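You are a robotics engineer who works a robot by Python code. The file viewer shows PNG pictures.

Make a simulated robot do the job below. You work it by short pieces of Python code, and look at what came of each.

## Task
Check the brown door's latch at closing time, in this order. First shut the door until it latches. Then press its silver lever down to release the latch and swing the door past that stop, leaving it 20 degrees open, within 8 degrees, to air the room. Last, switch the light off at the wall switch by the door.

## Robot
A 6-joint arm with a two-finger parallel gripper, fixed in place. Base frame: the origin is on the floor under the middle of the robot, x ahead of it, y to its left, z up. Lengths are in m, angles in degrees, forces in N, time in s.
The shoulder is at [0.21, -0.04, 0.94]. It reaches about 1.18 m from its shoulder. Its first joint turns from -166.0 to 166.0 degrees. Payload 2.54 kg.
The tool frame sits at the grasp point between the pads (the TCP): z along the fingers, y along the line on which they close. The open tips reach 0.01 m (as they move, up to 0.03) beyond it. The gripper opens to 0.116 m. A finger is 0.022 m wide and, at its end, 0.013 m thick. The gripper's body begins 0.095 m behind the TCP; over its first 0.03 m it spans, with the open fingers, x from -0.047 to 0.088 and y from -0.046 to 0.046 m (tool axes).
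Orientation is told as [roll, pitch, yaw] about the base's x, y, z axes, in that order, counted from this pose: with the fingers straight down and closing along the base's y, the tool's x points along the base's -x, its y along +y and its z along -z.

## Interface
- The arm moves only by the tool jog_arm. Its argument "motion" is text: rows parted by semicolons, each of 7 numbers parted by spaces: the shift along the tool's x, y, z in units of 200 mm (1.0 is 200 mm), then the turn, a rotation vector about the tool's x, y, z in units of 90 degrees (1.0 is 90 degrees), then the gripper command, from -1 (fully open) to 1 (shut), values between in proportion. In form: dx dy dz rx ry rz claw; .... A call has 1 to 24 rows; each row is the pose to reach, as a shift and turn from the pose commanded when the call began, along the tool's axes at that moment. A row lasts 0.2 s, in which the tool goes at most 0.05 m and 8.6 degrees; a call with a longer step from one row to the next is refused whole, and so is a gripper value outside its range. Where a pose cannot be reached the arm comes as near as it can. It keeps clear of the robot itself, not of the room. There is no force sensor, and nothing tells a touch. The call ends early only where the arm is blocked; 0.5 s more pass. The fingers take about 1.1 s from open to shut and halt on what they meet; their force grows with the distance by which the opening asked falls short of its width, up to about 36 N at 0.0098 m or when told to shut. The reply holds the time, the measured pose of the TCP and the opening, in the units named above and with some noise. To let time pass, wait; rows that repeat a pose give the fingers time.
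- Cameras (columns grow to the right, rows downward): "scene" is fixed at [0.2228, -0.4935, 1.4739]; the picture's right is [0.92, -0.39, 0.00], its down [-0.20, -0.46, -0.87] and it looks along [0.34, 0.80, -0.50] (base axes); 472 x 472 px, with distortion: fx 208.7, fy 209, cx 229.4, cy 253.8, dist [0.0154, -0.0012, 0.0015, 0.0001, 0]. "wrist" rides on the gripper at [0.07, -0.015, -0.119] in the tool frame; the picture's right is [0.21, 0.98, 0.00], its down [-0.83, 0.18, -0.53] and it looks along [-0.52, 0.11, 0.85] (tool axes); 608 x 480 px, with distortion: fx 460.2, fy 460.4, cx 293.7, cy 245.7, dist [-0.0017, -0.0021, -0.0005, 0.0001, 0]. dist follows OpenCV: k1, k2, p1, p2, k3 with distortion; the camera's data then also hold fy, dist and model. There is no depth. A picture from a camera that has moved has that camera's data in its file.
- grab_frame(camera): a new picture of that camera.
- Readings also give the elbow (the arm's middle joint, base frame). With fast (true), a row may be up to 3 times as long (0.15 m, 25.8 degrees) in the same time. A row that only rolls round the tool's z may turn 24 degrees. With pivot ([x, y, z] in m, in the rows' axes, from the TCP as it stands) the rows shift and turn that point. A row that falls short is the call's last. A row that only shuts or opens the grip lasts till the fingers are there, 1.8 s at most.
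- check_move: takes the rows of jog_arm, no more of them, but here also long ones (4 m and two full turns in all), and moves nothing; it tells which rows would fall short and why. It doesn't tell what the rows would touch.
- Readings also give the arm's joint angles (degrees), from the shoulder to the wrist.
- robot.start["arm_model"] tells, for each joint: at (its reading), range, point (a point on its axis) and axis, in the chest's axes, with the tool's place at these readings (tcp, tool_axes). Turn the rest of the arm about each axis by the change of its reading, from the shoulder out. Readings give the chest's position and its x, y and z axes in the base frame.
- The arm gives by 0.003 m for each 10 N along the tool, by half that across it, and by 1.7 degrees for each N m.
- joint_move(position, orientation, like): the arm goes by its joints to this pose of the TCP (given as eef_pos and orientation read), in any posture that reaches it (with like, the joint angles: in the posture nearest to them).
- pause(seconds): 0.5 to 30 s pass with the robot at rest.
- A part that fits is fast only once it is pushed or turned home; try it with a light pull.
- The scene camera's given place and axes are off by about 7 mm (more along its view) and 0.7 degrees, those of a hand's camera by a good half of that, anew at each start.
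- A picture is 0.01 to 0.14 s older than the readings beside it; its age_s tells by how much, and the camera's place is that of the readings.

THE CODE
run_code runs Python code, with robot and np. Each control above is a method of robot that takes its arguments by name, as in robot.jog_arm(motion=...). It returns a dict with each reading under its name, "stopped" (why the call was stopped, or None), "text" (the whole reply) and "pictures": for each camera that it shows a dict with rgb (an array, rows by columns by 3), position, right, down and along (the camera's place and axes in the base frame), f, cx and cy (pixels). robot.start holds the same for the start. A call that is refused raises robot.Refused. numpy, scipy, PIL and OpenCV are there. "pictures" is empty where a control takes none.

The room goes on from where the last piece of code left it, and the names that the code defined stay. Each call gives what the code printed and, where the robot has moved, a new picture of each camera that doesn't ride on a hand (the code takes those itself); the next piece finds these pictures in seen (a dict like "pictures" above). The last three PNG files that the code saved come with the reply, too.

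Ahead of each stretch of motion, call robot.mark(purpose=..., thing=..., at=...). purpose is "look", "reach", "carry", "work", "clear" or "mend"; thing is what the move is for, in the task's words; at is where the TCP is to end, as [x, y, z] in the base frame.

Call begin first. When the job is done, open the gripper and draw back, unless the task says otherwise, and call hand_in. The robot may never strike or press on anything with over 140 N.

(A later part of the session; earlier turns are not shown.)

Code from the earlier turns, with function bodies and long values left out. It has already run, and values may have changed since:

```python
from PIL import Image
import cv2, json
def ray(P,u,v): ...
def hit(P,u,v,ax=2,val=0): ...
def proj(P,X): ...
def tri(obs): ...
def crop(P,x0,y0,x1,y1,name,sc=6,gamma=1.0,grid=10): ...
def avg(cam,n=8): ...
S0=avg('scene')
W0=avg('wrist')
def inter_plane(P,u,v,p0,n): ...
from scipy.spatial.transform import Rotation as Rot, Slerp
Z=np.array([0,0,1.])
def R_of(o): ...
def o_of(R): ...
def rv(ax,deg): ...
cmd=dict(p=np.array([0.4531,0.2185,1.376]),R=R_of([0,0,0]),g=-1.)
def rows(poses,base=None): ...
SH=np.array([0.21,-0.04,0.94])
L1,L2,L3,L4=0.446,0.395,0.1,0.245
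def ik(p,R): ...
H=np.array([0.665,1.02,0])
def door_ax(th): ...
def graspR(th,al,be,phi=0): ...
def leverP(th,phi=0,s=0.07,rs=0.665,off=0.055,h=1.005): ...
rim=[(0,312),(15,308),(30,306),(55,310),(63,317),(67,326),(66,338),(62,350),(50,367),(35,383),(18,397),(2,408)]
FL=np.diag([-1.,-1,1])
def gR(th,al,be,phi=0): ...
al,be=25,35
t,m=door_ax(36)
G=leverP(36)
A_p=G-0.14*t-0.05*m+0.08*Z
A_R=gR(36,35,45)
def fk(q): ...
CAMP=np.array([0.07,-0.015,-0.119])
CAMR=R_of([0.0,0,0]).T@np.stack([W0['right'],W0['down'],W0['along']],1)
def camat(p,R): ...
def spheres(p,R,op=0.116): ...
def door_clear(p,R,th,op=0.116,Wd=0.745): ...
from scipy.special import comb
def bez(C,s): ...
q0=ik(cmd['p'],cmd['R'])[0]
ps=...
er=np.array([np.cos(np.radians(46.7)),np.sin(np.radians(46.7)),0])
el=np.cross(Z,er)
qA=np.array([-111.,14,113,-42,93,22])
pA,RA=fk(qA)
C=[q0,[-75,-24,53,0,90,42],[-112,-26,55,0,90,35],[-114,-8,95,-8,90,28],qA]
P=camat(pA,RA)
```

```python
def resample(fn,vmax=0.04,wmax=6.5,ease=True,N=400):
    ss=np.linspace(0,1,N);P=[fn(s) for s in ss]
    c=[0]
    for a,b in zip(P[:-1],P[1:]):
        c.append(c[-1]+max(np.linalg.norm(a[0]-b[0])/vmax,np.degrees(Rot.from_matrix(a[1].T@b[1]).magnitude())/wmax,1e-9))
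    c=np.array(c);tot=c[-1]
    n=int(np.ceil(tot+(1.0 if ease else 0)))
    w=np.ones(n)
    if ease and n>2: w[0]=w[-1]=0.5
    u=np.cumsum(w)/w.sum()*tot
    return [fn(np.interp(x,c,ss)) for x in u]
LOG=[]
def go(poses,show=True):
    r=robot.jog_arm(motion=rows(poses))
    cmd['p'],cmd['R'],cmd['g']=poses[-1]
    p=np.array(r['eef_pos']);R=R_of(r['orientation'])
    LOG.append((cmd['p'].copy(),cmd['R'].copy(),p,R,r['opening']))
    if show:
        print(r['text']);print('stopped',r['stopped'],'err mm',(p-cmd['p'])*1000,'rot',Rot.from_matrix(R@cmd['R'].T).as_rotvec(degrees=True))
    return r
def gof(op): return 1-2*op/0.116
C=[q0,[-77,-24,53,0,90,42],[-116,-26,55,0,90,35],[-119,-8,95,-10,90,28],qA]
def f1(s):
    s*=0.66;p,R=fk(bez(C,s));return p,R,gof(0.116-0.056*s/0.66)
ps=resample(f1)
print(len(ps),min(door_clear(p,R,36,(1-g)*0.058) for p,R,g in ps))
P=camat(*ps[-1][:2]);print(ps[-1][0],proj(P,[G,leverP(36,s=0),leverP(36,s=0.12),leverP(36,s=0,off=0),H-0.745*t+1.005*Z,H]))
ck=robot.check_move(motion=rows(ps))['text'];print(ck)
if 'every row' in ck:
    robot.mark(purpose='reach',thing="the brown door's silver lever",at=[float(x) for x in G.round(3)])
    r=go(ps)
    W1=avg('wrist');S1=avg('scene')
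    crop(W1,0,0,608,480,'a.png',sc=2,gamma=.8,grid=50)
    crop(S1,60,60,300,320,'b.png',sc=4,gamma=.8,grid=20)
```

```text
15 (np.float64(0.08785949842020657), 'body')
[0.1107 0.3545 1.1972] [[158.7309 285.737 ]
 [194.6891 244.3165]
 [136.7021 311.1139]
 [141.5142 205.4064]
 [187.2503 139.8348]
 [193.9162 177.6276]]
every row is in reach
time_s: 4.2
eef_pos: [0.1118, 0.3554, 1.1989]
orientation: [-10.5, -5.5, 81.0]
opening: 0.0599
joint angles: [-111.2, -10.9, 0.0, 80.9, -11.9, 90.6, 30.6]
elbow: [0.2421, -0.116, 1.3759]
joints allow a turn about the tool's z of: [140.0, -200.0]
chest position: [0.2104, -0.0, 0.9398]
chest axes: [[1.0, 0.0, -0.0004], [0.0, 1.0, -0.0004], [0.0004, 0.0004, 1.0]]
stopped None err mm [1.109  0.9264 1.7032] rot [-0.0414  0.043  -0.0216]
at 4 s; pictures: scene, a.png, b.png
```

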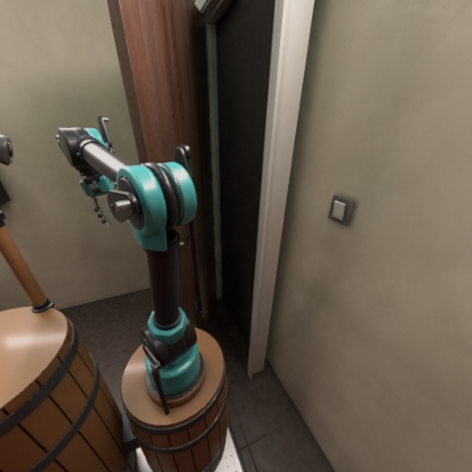

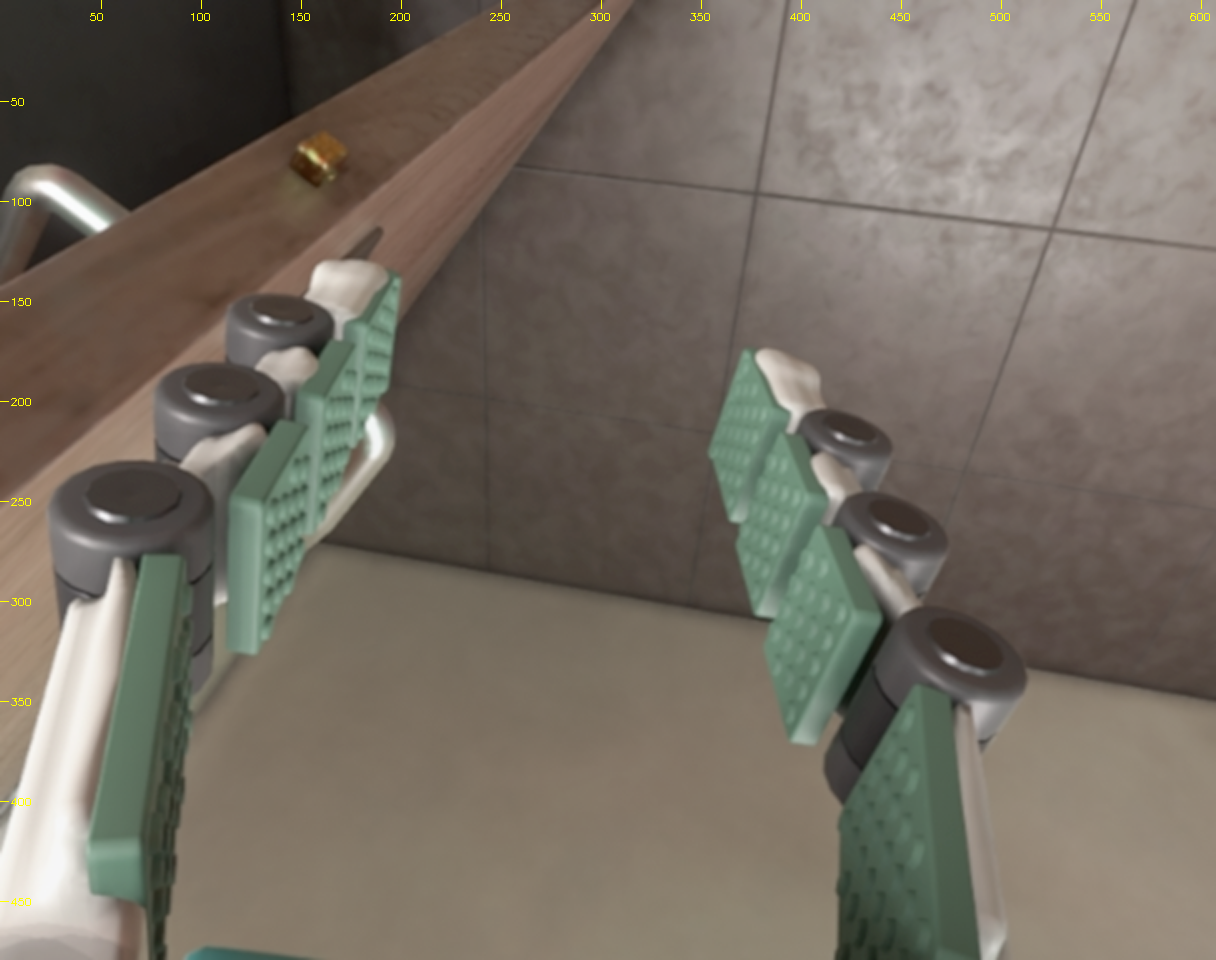

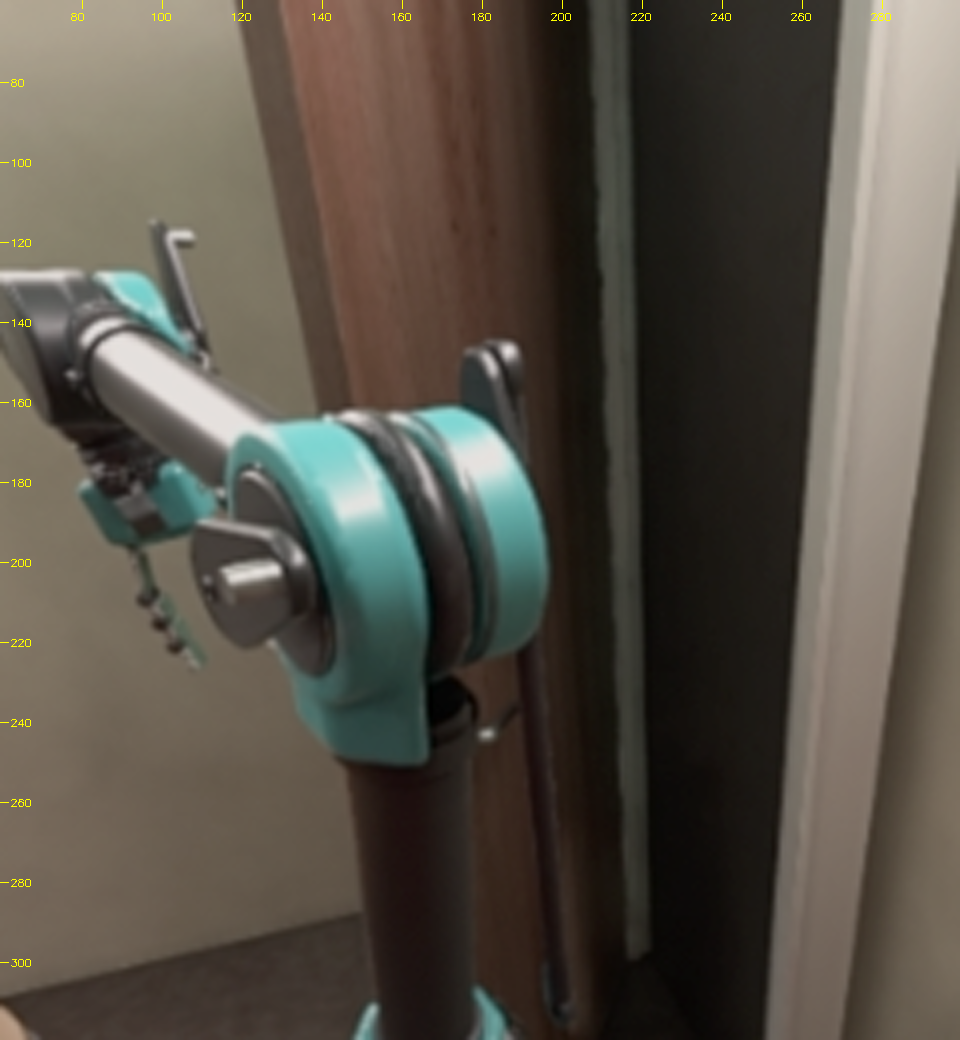

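```python
def bearing(P,u,v):
    d=ray(P,u,v);return np.degrees(np.arctan2(d[1],d[0]))
crop(W1,0,0,330,200,'a.png',sc=4,gamma=.7,grid=20)
crop(W1,80,180,230,380,'b.png',sc=6,gamma=.7,grid=10)
for u,v in [(315,2),(260,78),(206,152)]: print('bottom',hit(W1,u,v,2,0.008))
for u,v in [(245,0),(130,70),(0,141)]: print('frame corner',bearing(W1,u,v))
for u,v in [(300,0),(200,84),(0,253)]: print('room corner',bearing(W1,u,v))
print(W1['position'])
print('outer elbow',tri([(S0,183.5,243),(W1,22,92)]))
for h in (0.98,1.0,1.02,1.04):
    print(h,'outer elbow',hit(W1,20,92,2,h),'bolt',hit(W1,160,80,2,h),'inner elbow',hit(W1,191,218,2,h),'outer tip',hit(W0,566,55,2,h),hit(W0,533,0,2,h))
```

```text
bottom [0.2925 0.4576 0.008 ]
bottom [0.4372 0.6618 0.008 ]
bottom [0.6169 0.9132 0.008 ]
frame corner 26.46467477425457
frame corner 28.42530857653897
frame corner 28.408009340561676
room corner 37.24377079618159
room corner 38.74160792774859
room corner 39.586630835094425
[0.0932 0.2745 1.3114]
outer elbow (array([0.3617, 0.3939, 1.0188]), [array([-1.1,  1.7]), array([-12.7,   4.8])])
0.98 outer elbow [0.3856 0.4046 0.98  ] bolt [0.2592 0.3823 0.98  ] inner elbow [0.2455 0.5043 0.98  ] outer tip [0.4077 0.5038 0.98  ] [0.3682 0.445  0.98  ]
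1.0 outer elbow [0.3679 0.3967 1.    ] bolt [0.2492 0.3758 1.    ] inner elbow [0.2363 0.4904 1.    ] outer tip [0.4067 0.4921 1.    ] [0.3688 0.4356 1.    ]
1.02 outer elbow [0.3503 0.3889 1.02  ] bolt [0.2392 0.3693 1.02  ] inner elbow [0.2271 0.4766 1.02  ] outer tip [0.4057 0.4805 1.02  ] [0.3694 0.4263 1.02  ]
1.04 outer elbow [0.3327 0.381  1.04  ] bolt [0.2292 0.3628 1.04  ] inner elbow [0.2179 0.4627 1.04  ] outer tip [0.4048 0.4689 1.04  ] [0.3699 0.4169 1.04  ]
at 4 s; pictures: a.png, b.png
```

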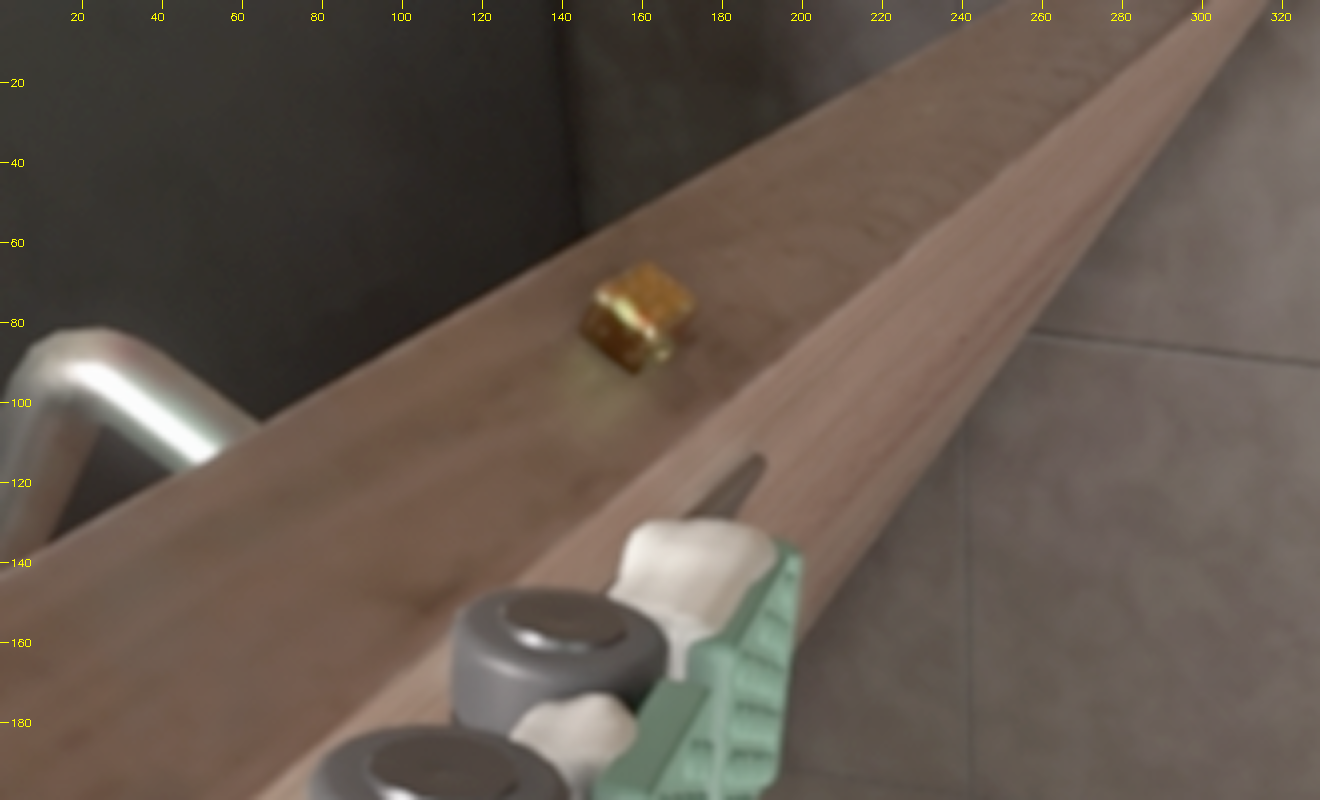

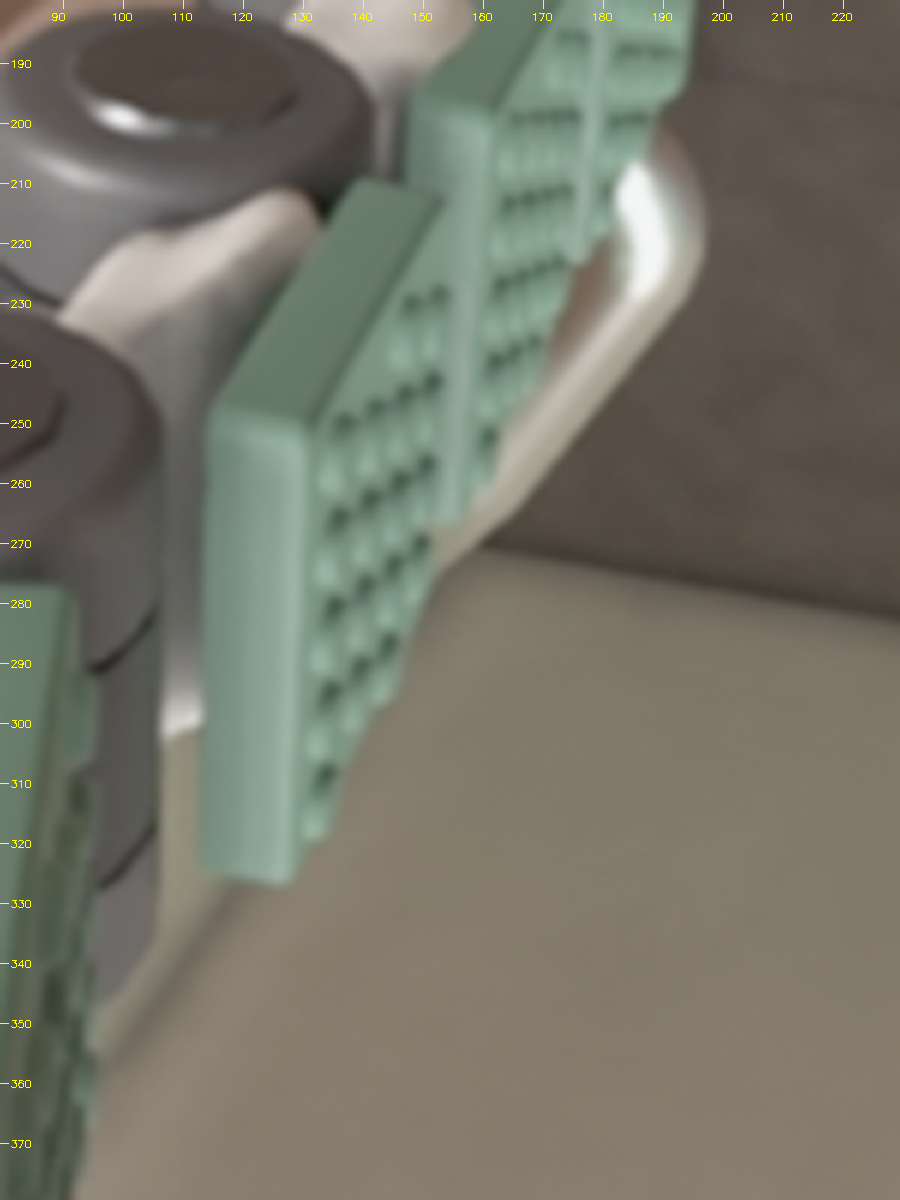

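```python
TH0=35.5; t,m=door_ax(TH0)
H=np.array([0.238,0.392,0])+0.775*t; print(H)
def leverP(th,phi=0,s=0.07,rs=0.709,off=0.057,h=1.015):
    t,m=door_ax(th); return H-rs*t-off*m+h*Z+rv(m,-phi)@(s*t)
G=leverP(TH0); print(G,leverP(TH0,s=0))
RA=gR(TH0,25,42); pA=G-0.09*RA[:,2]; qA=ik(pA,RA)[0]; print(pA,qA)
P=camat(pA,RA); print(proj(P,[G,leverP(TH0,s=0),leverP(TH0,s=0.125),leverP(TH0,s=0,off=0)]))
q1=ik(cmd['p'],cmd['R'])[0]
C=[q1,[-118,-4,95,-22,92,28],[-118,7,112,-48,99,24],qA]
def f2(s):
    p,R=fk(bez(C,s));return p,R,cmd['g']
ps=resample(f2)
for p,R,g in ps: print(p,ik(p,R)[0].round(0),door_clear(p,R,TH0,0.06,0.775))
print(robot.check_move(motion=rows(ps))['text'])
```

```text
[0.688  1.0229 0.    ]
[0.2706 0.5358 1.015 ] [0.2299 0.4788 1.015 ]
[0.1863 0.522  1.0433] [-115.7827   21.6273  126.3981  -70.9677  105.6147   22.6338]
[[ 291.8778  136.3199]
 [ 326.0557   31.2859]
 [ 276.9891  182.0833]
 [ 277.109  -106.5988]]
[0.1061 0.3665 1.1827] [-112.  -10.   84.  -14.   91.   30.] (np.float64(0.08517640606599902), 'finger')
[0.1035 0.3912 1.1544] [-114.   -6.   90.  -19.   92.   29.] (np.float64(0.08283626608791768), 'finger')
[0.1074 0.4141 1.1306] [-116.   -3.   95.  -25.   93.   28.] (np.float64(0.08131224611179994), 'finger')
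[0.1153 0.4348 1.1111] [-116.   -0.  100.  -31.   95.   27.] (np.float64(0.08167810281163873), 'finger')
[0.1255 0.4536 1.0951] [-117.    3.  104.  -37.   96.   26.] (np.float64(0.08406485675510603), 'finger')
[0.1369 0.4703 1.082 ] [-117.    6.  109.  -44.   98.   25.] (np.float64(0.08554845684987075), 'finger')
[0.1487 0.4851 1.0713] [-117.    9.  113.  -50.  100.   24.] (np.float64(0.08564284776455501), 'finger')
[0.1604 0.498  1.0624] [-117.   13.  117.  -56.  101.   24.] (np.float64(0.08484850562568373), 'finger')
[0.1715 0.5089 1.0545] [-117.   16.  121.  -62.  103.   23.] (np.float64(0.08357118107676718), 'finger')
[0.1816 0.518  1.0471] [-116.   20.  125.  -68.  105.   23.] (np.float64(0.08214926037813432), 'finger')
[0.1863 0.522  1.0433] [-116.   22.  126.  -71.  106.   23.] (np.float64(0.08147490554749358), 'finger')
every row is in reach
at 4 s; pictures: scene
```

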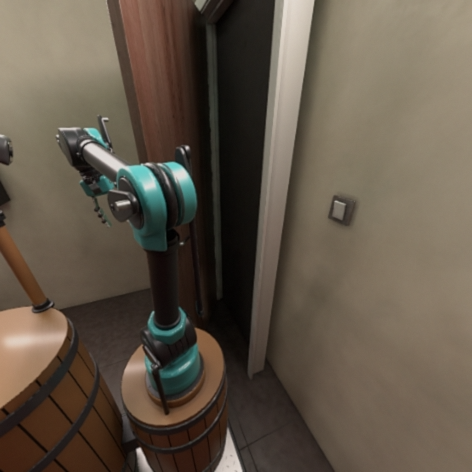

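```python
robot.mark(purpose='reach',thing="the brown door's silver lever",at=[float(x) for x in G.round(3)])
r=go(ps)
W2=avg('wrist');S2=avg('scene')
crop(W2,0,0,608,480,'a.png',sc=2,gamma=.8,grid=50)
crop(W2,190,0,400,240,'b.png',sc=5,gamma=.8,grid=10)
```

```text
time_s: 7.6
eef_pos: [0.1861, 0.5221, 1.0465]
orientation: [-71.0, -16.5, 93.7]
opening: 0.0599
joint angles: [-115.9, 21.3, 0.0, 125.7, -71.1, 105.7, 22.9]
elbow: [0.1391, 0.1071, 1.3518]
joints allow a turn about the tool's z of: [150.0, -190.0]
chest position: [0.2098, 0.0018, 0.9389]
chest axes: [[1.0, 0.0, -0.0003], [0.0, 1.0, -0.0011], [0.0003, 0.0011, 1.0]]
stopped None err mm [-0.1511  0.1074  3.234 ] rot [ 0.0803 -0.1033 -0.0479]
at 8 s; pictures: scene, a.png, b.png
```

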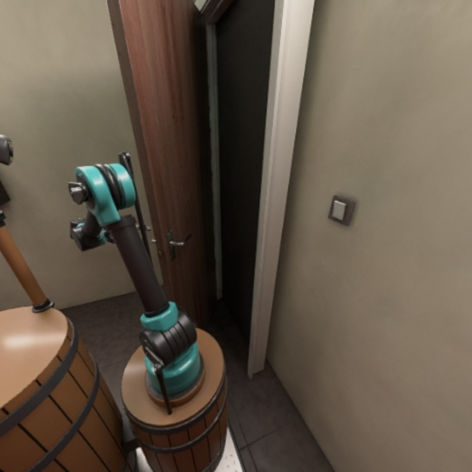

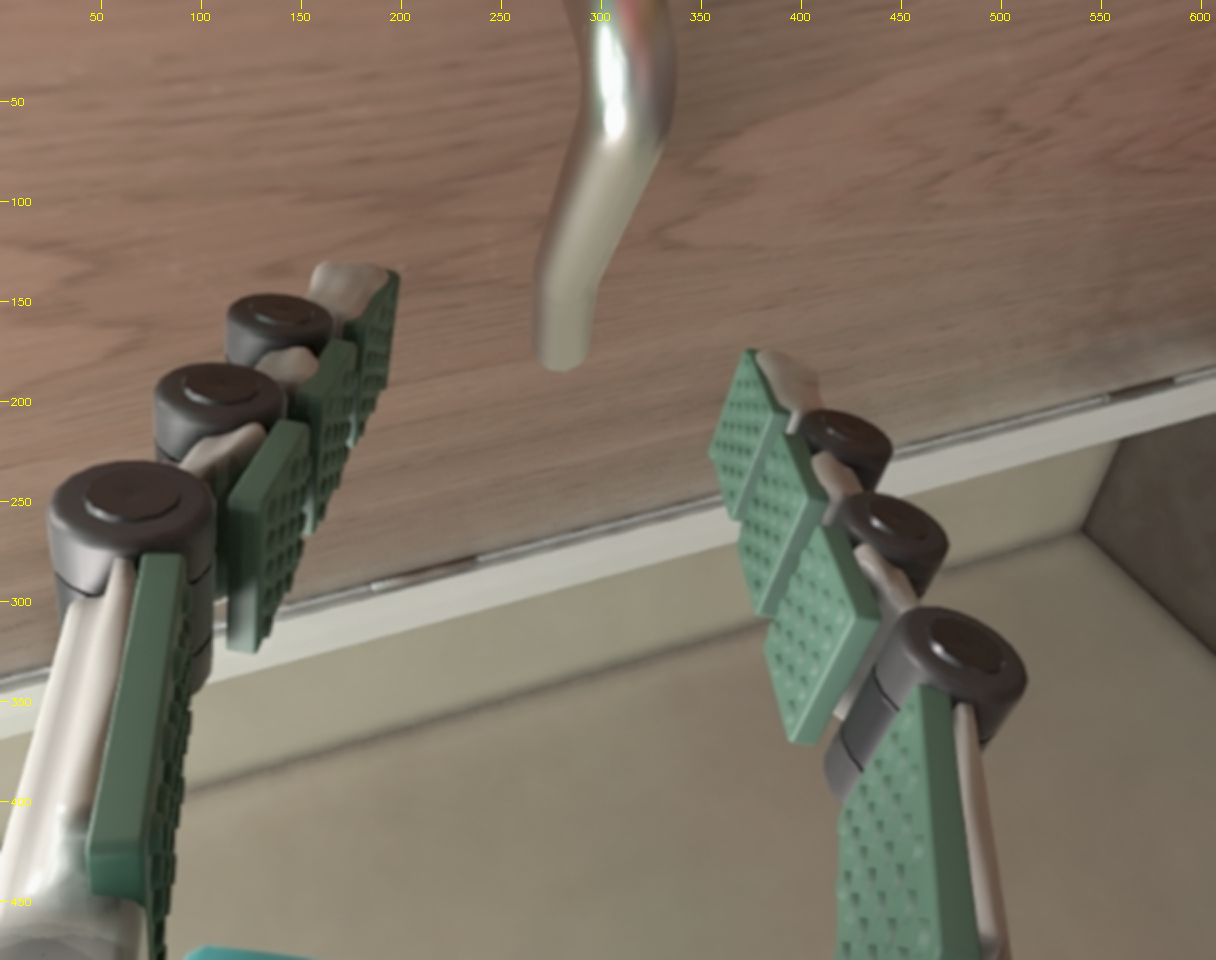

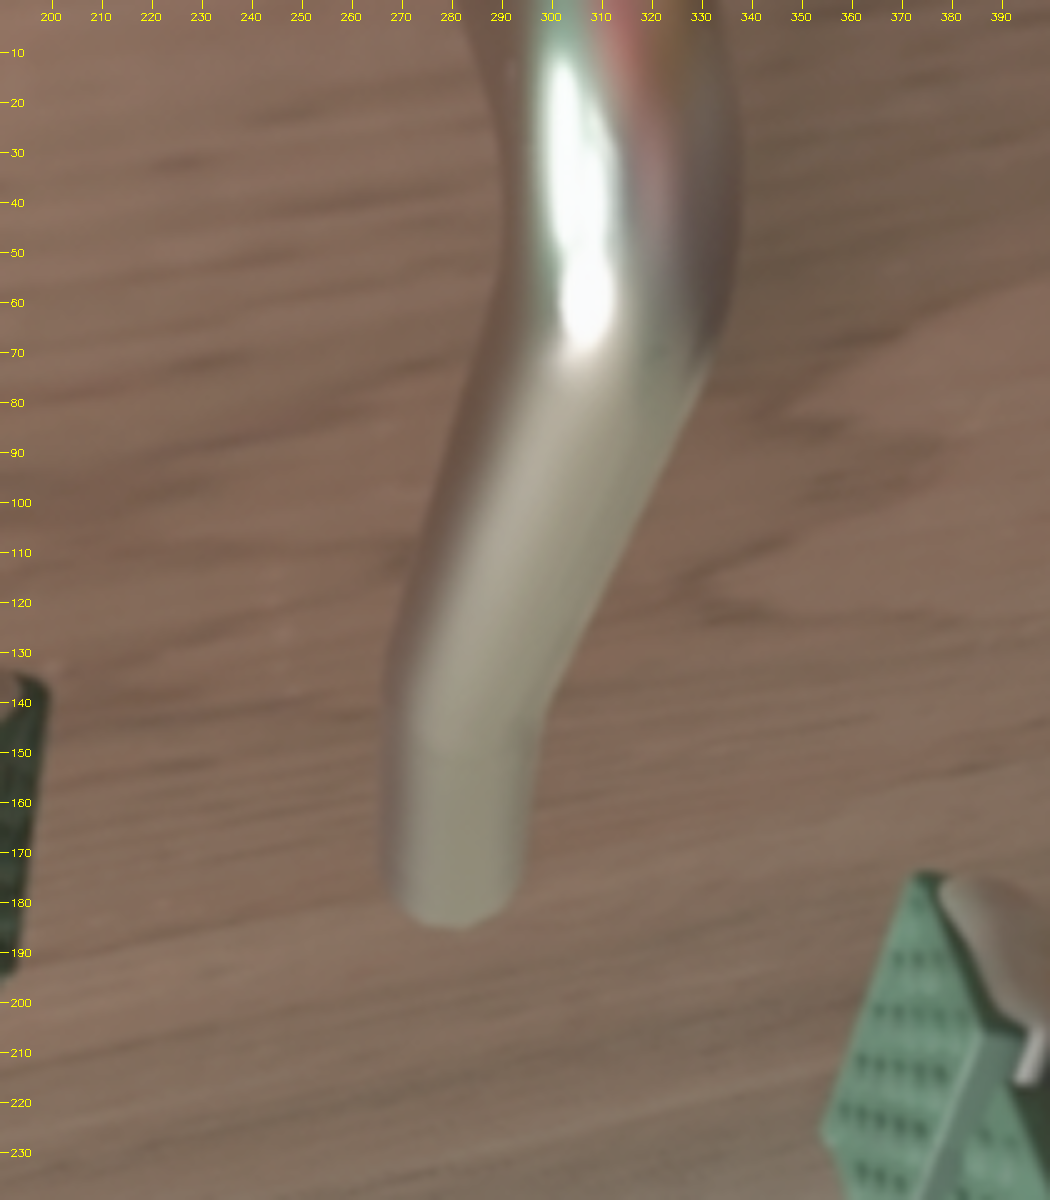

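```python
from scipy.ndimage import map_coordinates, gaussian_filter
from scipy.optimize import least_squares
def edge(P,a,b,n=14,w=4,mode='edge',sig=0.8):
    im=np.stack([gaussian_filter(P['rgb'][...,c].astype(float),sig) for c in range(3)],-1)
    a=np.array(a,float);b=np.array(b,float);d=(b-a)/np.linalg.norm(b-a);nn=np.array([-d[1],d[0]])
    o=np.arange(-w,w+.01,.1);out=[]
    for s in np.linspace(0,1,n):
        c=a+(b-a)*s;pr=0
        for k in (-2,-1,0,1,2):
            X=c[None]+k*d+o[:,None]*nn
            pr=pr+np.stack([map_coordinates(im[...,ch],[X[:,1],X[:,0]],order=3,mode='nearest') for ch in range(3)],1)
        sc=np.linalg.norm(np.gradient(pr,axis=0),axis=1) if mode=='edge' else np.gradient(np.gradient(pr.sum(1)))
        i=np.argmax(sc[2:-2])+2;out.append(c+o[i]*nn)
    return np.array(out)
E={}
def add(name,P,key,a,b,**k): E.setdefault(name,[]).append((key,edge(P,a,b,**k)))
PIC=dict(W0=W0,W1=W1,W2=W2,S0=S0,S1=S1,S2=S2)
add('doorF',W1,'W1',(245,3),(70,102));add('doorF',W1,'W1',(12,135),(4,139),n=3)
add('doorR',W1,'W1',(292,6),(135,141),w=3);add('doorR',W1,'W1',(70,196),(4,250),w=4,n=6)
add('doorR',S2,'S2',(107,4),(136,145),w=3);add('doorF',S2,'S2',(120,4),(147,145),w=3)
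add('botR',W1,'W1',(312,5),(208,149));add('botF',W0,'W0',(428,4),(490,98))
add('wall',W0,'W0',(4,55),(250,111));add('wall',S2,'S2',(270,364),(331,467),w=3);add('wall',W2,'W2',(558,224),(544,257),n=5,w=3)
add('side',W1,'W1',(170,272),(375,308));add('side',W1,'W1',(520,335),(603,350),n=6);add('side',W2,'W2',(547,270),(603,324),n=8);add('side',S2,'S2',(62,309),(130,293),w=3,n=8)
add('back',W0,'W0',(295,99),(495,145))
add('corner',W2,'W2',(100,395),(375,312),mode='line');add('corner',W2,'W2',(478,283),(535,267),mode='line',n=5)
add('jambR',W0,'W0',(254,118),(182,474));add('jambR',S2,'S2',(314,4),(266,360),w=3)
add('jambL',W0,'W0',(287,105),(274,474));add('jambL',S2,'S2',(275,4),(248,370),w=3)
add('tx1',W0,'W0',(322,2),(440,31),mode='line',w=3);add('tx1',W1,'W1',(240,95),(243,275),mode='line',w=3)
add('ty1',W0,'W0',(173,4),(167,85),mode='line',w=3,n=8);add('ty2',W0,'W0',(314,4),(302,62),mode='line',w=3,n=8)
add('ty0',W0,'W0',(32,4),(35,55),mode='line',w=3,n=6)
add('ty3',W0,'W0',(442,36),(420,95),mode='line',w=3,n=6);add('ty3',W1,'W1',(265,83),(603,123),mode='line',w=3)
add('tx2',W1,'W1',(391,4),(366,168),mode='line',w=3);add('tx3',W1,'W1',(566,4),(482,240),mode='line',w=3)
def draw(keys):
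    for i,k in enumerate(keys):
        sc=2 if k[0]=='W' else 3
        im=cv2.resize((255*(PIC[k]['rgb']/255.)**.7).astype(np.uint8),None,fx=sc,fy=sc,interpolation=cv2.INTER_CUBIC)
        for nm,L in E.items():
            for kk,pts in L:
                if kk==k:
                    for u,v in pts: cv2.circle(im,(int((u+.5)*sc),int((v+.5)*sc)),2,(255,0,0),-1)
        Image.fromarray(im).save('abc'[i]+'.png')
draw(['W0','W1','S2'])
```

```text
at 8 s; pictures: a.png, b.png, c.png
```

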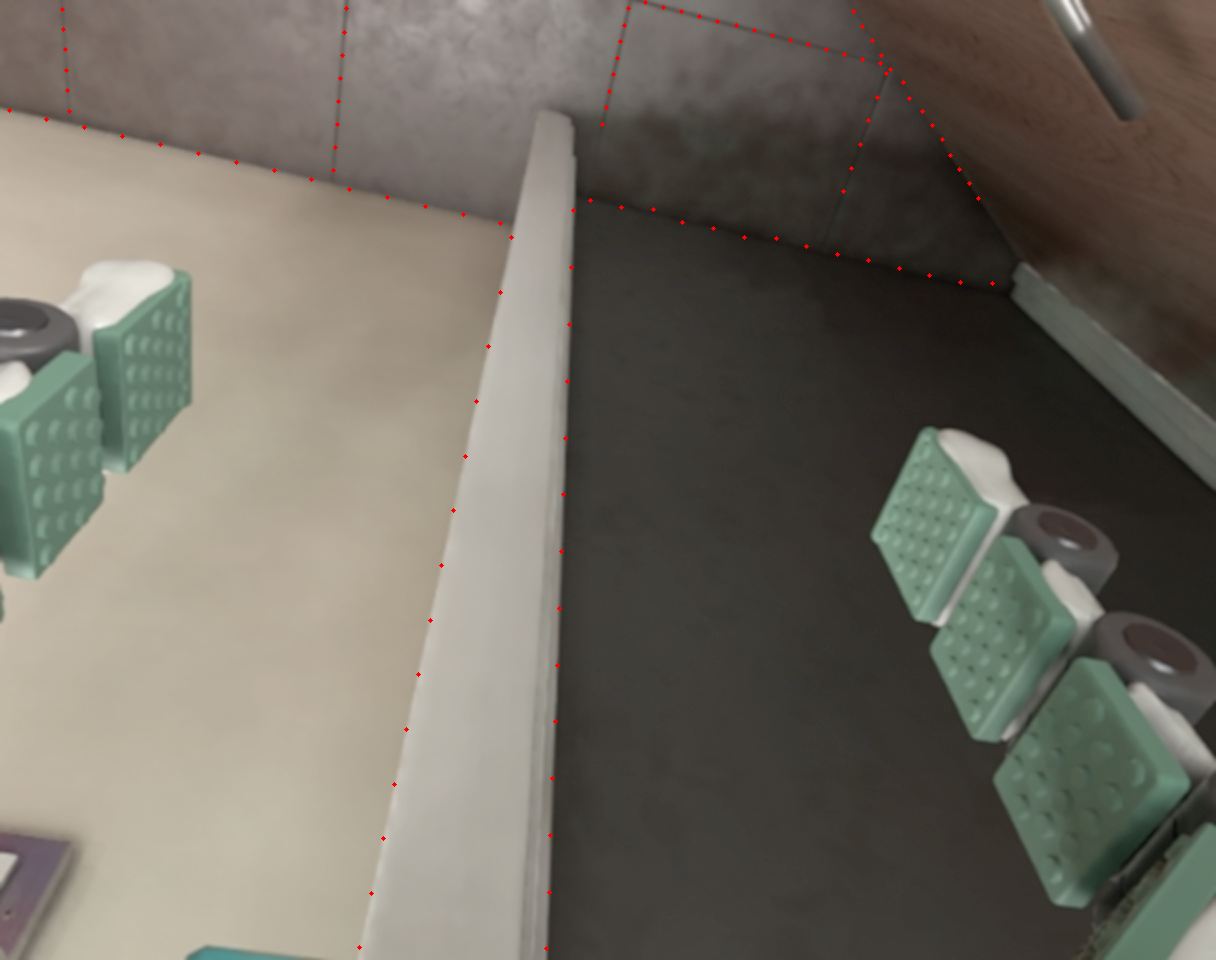

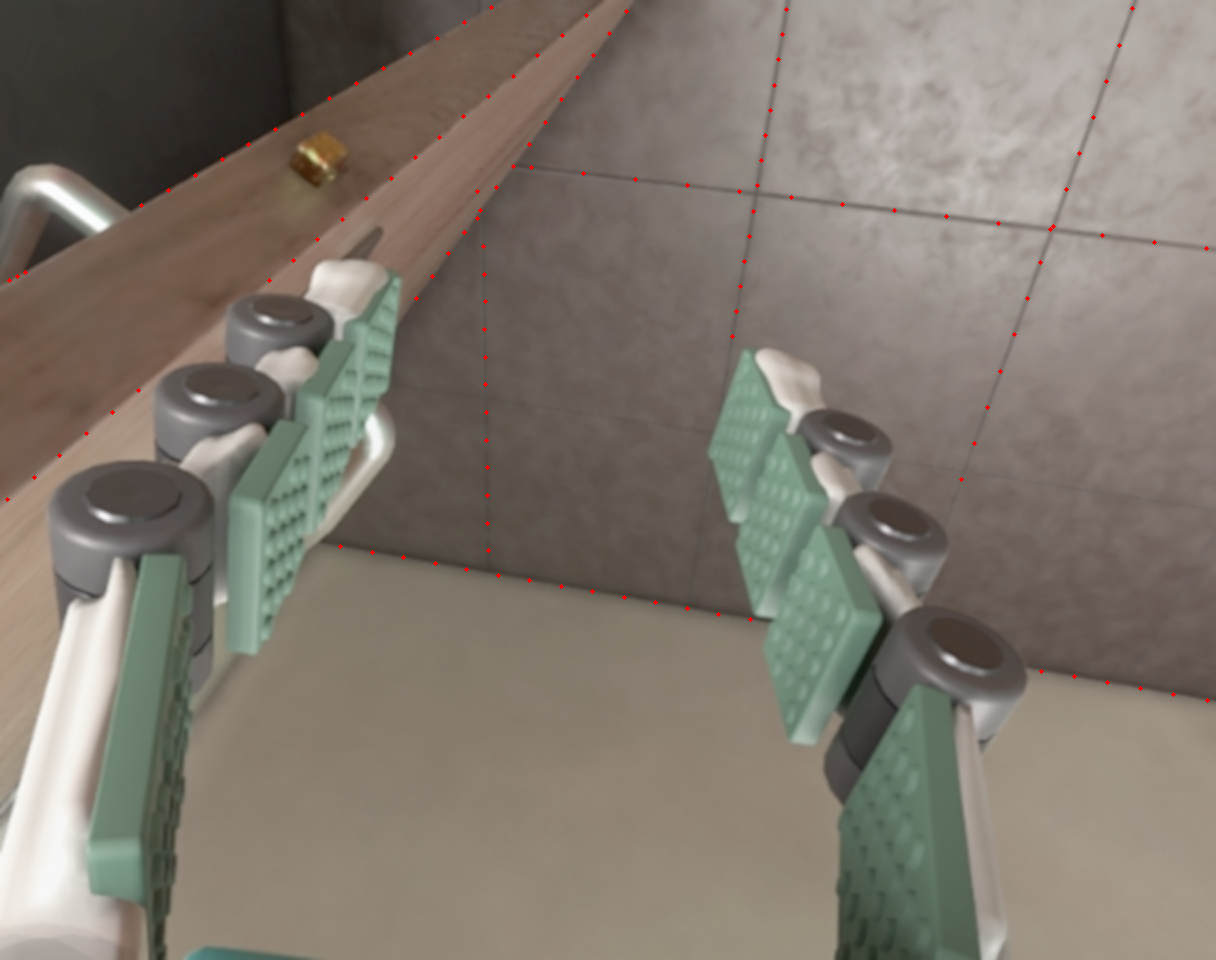

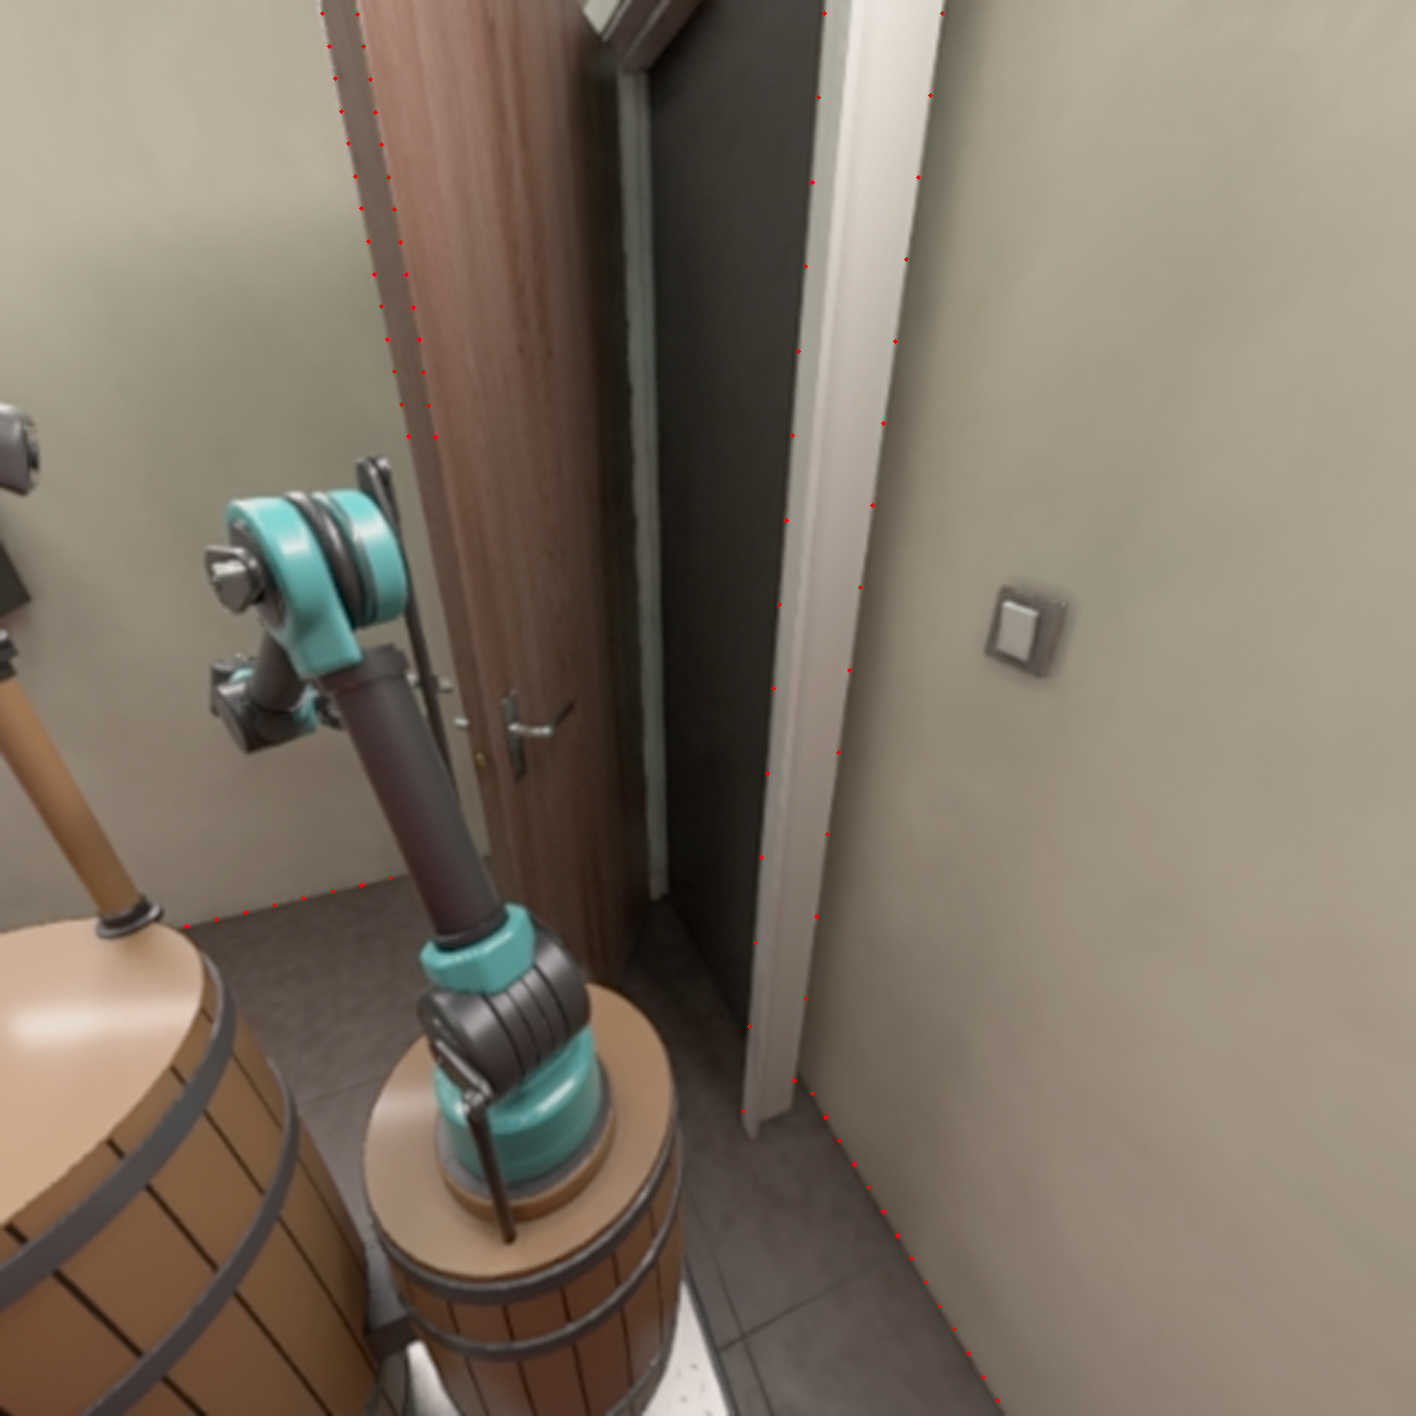

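```python
crop(W2,150,240,300,330,'a.png',sc=8,gamma=.8,grid=10)
crop(W2,500,160,608,280,'b.png',sc=8,gamma=.8,grid=10)
crop(S2,130,210,200,270,'c.png',sc=14,gamma=.7,grid=10)
E['jambR_W']=[E['jambR'][0]];E['jambR_S']=[E['jambR'][1]];E['jambL_W']=[E['jambL'][0]];E['jambL_S']=[E['jambL'][1]]
del E['jambR'],E['jambL']
def corr(P,x):
    e=x[0:6] if P['f']>300 else x[6:12]
    M=np.stack([P['right'],P['down'],P['along']],1); U,_,Vt=np.linalg.svd(M);M=U@Vt
    Q=dict(P);Q['position']=P['position']+M@e[3:];M=M@Rot.from_rotvec(np.radians(e[:3])).as_matrix()
    Q['right'],Q['down'],Q['along']=M.T;return Q
def rays(P,pts):
    K=np.array([[P['f'],0,P['cx']],[0,P['fy'],P['cy']],[0,0,1]])
    n=cv2.undistortPoints(np.array(pts,float)[:,None],K,np.array(P['dist'],float))[:,0]
    return n[:,:1]*P['right']+n[:,1:]*P['down']+P['along']
def lineres(P,pts,p0,d):
    n=np.cross(p0-P['position'],d);n/=np.hypot(n@P['right'],n@P['down'])
    return rays(P,pts)@n*P['f']
par0=dict(yaw=0,th=35.5,ex=.238,ey=.392,thick=.04,wall=.84,side=1.5,back=.76,tx1=.5,tx2=.1,tx3=-.3,ty0=-.5,ty1=-.1,ty2=.3,ty3=.7,jRW=.19,jRS=.21,jLW=.26,jLS=.26,gap=.008)
PT={'outer_elbow':[('S2',183,243),('W1',20,92)],'bolt':[('S2',160,253),('W1',160,79)],'outer_tip':[('S0',190.3,234),('W0',566,55)],
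    'swc':[('S0',327.5,217),('W0',35,420.5)],'rock':[('S0',331.5,216),('W0',9,427)]}
KN=[('S0',218.3,172.5,np.array([0.4534,0.2189-.0645,1.3654])),('S0',205.8,167,np.array([0.4534,0.2189+.058,1.3654]))]
def resid(v,verbose=False):
    x=v[:12];p=dict(zip(par0,v[12:]));CP={k:corr(P,x) for k,P in PIC.items()}
    ex=rv(Z,p['yaw'])@[1,0,0];ey=np.cross(Z,ex);t,m=door_ax(p['th']);e0=np.array([p['ex'],p['ey'],0])
    Ls=dict(doorR=(e0,Z),doorF=(e0+p['thick']*m,Z),botR=(e0+p['gap']*Z,t),botF=(e0+p['gap']*Z+p['thick']*m,t),wall=(p['wall']*ex,ey),side=(p['side']*ey,ex),back=(p['back']*ex,ey),
      corner=(p['wall']*ex+p['side']*ey,Z),jambR_W=(np.array([.66,p['jRW'],0]),Z),jambR_S=(np.array([.8,p['jRS'],0]),Z),jambL_W=(np.array([.71,p['jLW'],0]),Z),jambL_S=(np.array([.67,p['jLS'],0]),Z))
    for k in ('tx1','tx2','tx3'):Ls[k]=(p[k]*ex,ey)
    for k in ('ty0','ty1','ty2','ty3'):Ls[k]=(p[k]*ey,ex)
    r=[]
    for nm,L in E.items():
        for k,pts in L:
            q=lineres(CP[k],pts,*Ls[nm]); r+=list(q/0.7)
            if verbose: print(nm,k,np.median(q).round(2),q.std().round(2))
    for nm,ob in PT.items():
        X,e=tri([(CP[k],u,v_) for k,u,v_ in ob]); e=np.concatenate([proj(CP[k],X)[0]-[u,v_] for k,u,v_ in ob]); r+=list(e/1.2)
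        if verbose: print(nm,X,e.round(1))
    for k,u,v_,X in KN:
        e=proj(CP[k],X)[0]-[u,v_]; r+=list(e/0.5)
        if verbose: print('tip',e)
    r+=list(x/np.array([.4]*3+[.004]*3+[.7]*3+[.007]*3))+[(p['gap']-.008)/.004]
    return np.array(r)
sol=least_squares(resid,np.r_[np.zeros(12),list(par0.values())],loss='soft_l1',x_scale='jac')
XC=sol.x[:12];print(XC);print({k:round(v,4) for k,v in zip(par0,sol.x[12:])});resid(sol.x,True);
```

```text
[-0.7541  0.3373 -0.4234  0.002   0.0013 -0.0025 -0.0355 -0.5174 -0.3006
 -0.0005  0.0055 -0.0087]
{'yaw': np.float64(-0.0071), 'th': np.float64(34.9734), 'ex': np.float64(0.2311), 'ey': np.float64(0.394), 'thick': np.float64(0.0381), 'wall': np.float64(0.85), 'side': np.float64(1.5001), 'back': np.float64(0.7781), 'tx1': np.float64(0.4905), 'tx2': np.float64(0.0912), 'tx3': np.float64(-0.3083), 'ty0': np.float64(-0.5002), 'ty1': np.float64(-0.0997), 'ty2': np.float64(0.2985), 'ty3': np.float64(0.6973), 'jRW': np.float64(0.1988), 'jRS': np.float64(0.2489), 'jLW': np.float64(0.2658), 'jLS': np.float64(0.2547), 'gap': np.float64(0.007)}
doorF W1 0.05 0.1
doorF W1 0.03 0.1
doorF S2 -0.28 0.22
doorR W1 0.04 0.17
doorR W1 -0.15 0.14
doorR S2 0.27 0.23
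botR W1 -0.01 0.14
botF W0 -0.1 0.8
wall W0 -0.09 0.41
wall S2 0.03 0.08
wall W2 0.28 0.06
side W1 0.02 0.09
side W1 0.02 0.09
side W2 0.11 0.06
side S2 -0.01 0.08
back W0 -0.2 1.48
corner W2 -0.08 0.14
corner W2 -0.26 0.09
tx1 W0 -0.02 0.1
tx1 W1 0.02 1.09
ty1 W0 -0.03 0.14
ty2 W0 0.01 0.05
ty0 W0 0.07 0.21
ty3 W0 0.13 0.24
ty3 W1 -0.08 0.26
tx2 W1 0.05 0.15
tx3 W1 0.0 0.05
jambR_W W0 -0.06 0.16
jambR_S S2 0.0 0.06
jambL_W W0 -0.0 0.12
jambL_S S2 -0.06 0.1
outer_elbow [0.3522 0.3974 1.0188] [-0.2  0.3 -2.2  0.8]
bolt [0.2442 0.3799 1.0005] [ 0.3 -0.3  2.8 -0.9]
outer_tip [0.4092 0.4875 1.0187] [-0.1 -0.  -0.3  0.4]
swc [0.8359 0.0401 1.2019] [-0.1  0.2 -0.4  0.8]
rock [0.8332 0.0212 1.2133] [ 0.  -0.   0.1 -0.2]
tip [ 0.0844 -0.308 ]
tip [1.0146 0.0116]
at 8 s; pictures: a.png, b.png, c.png
```

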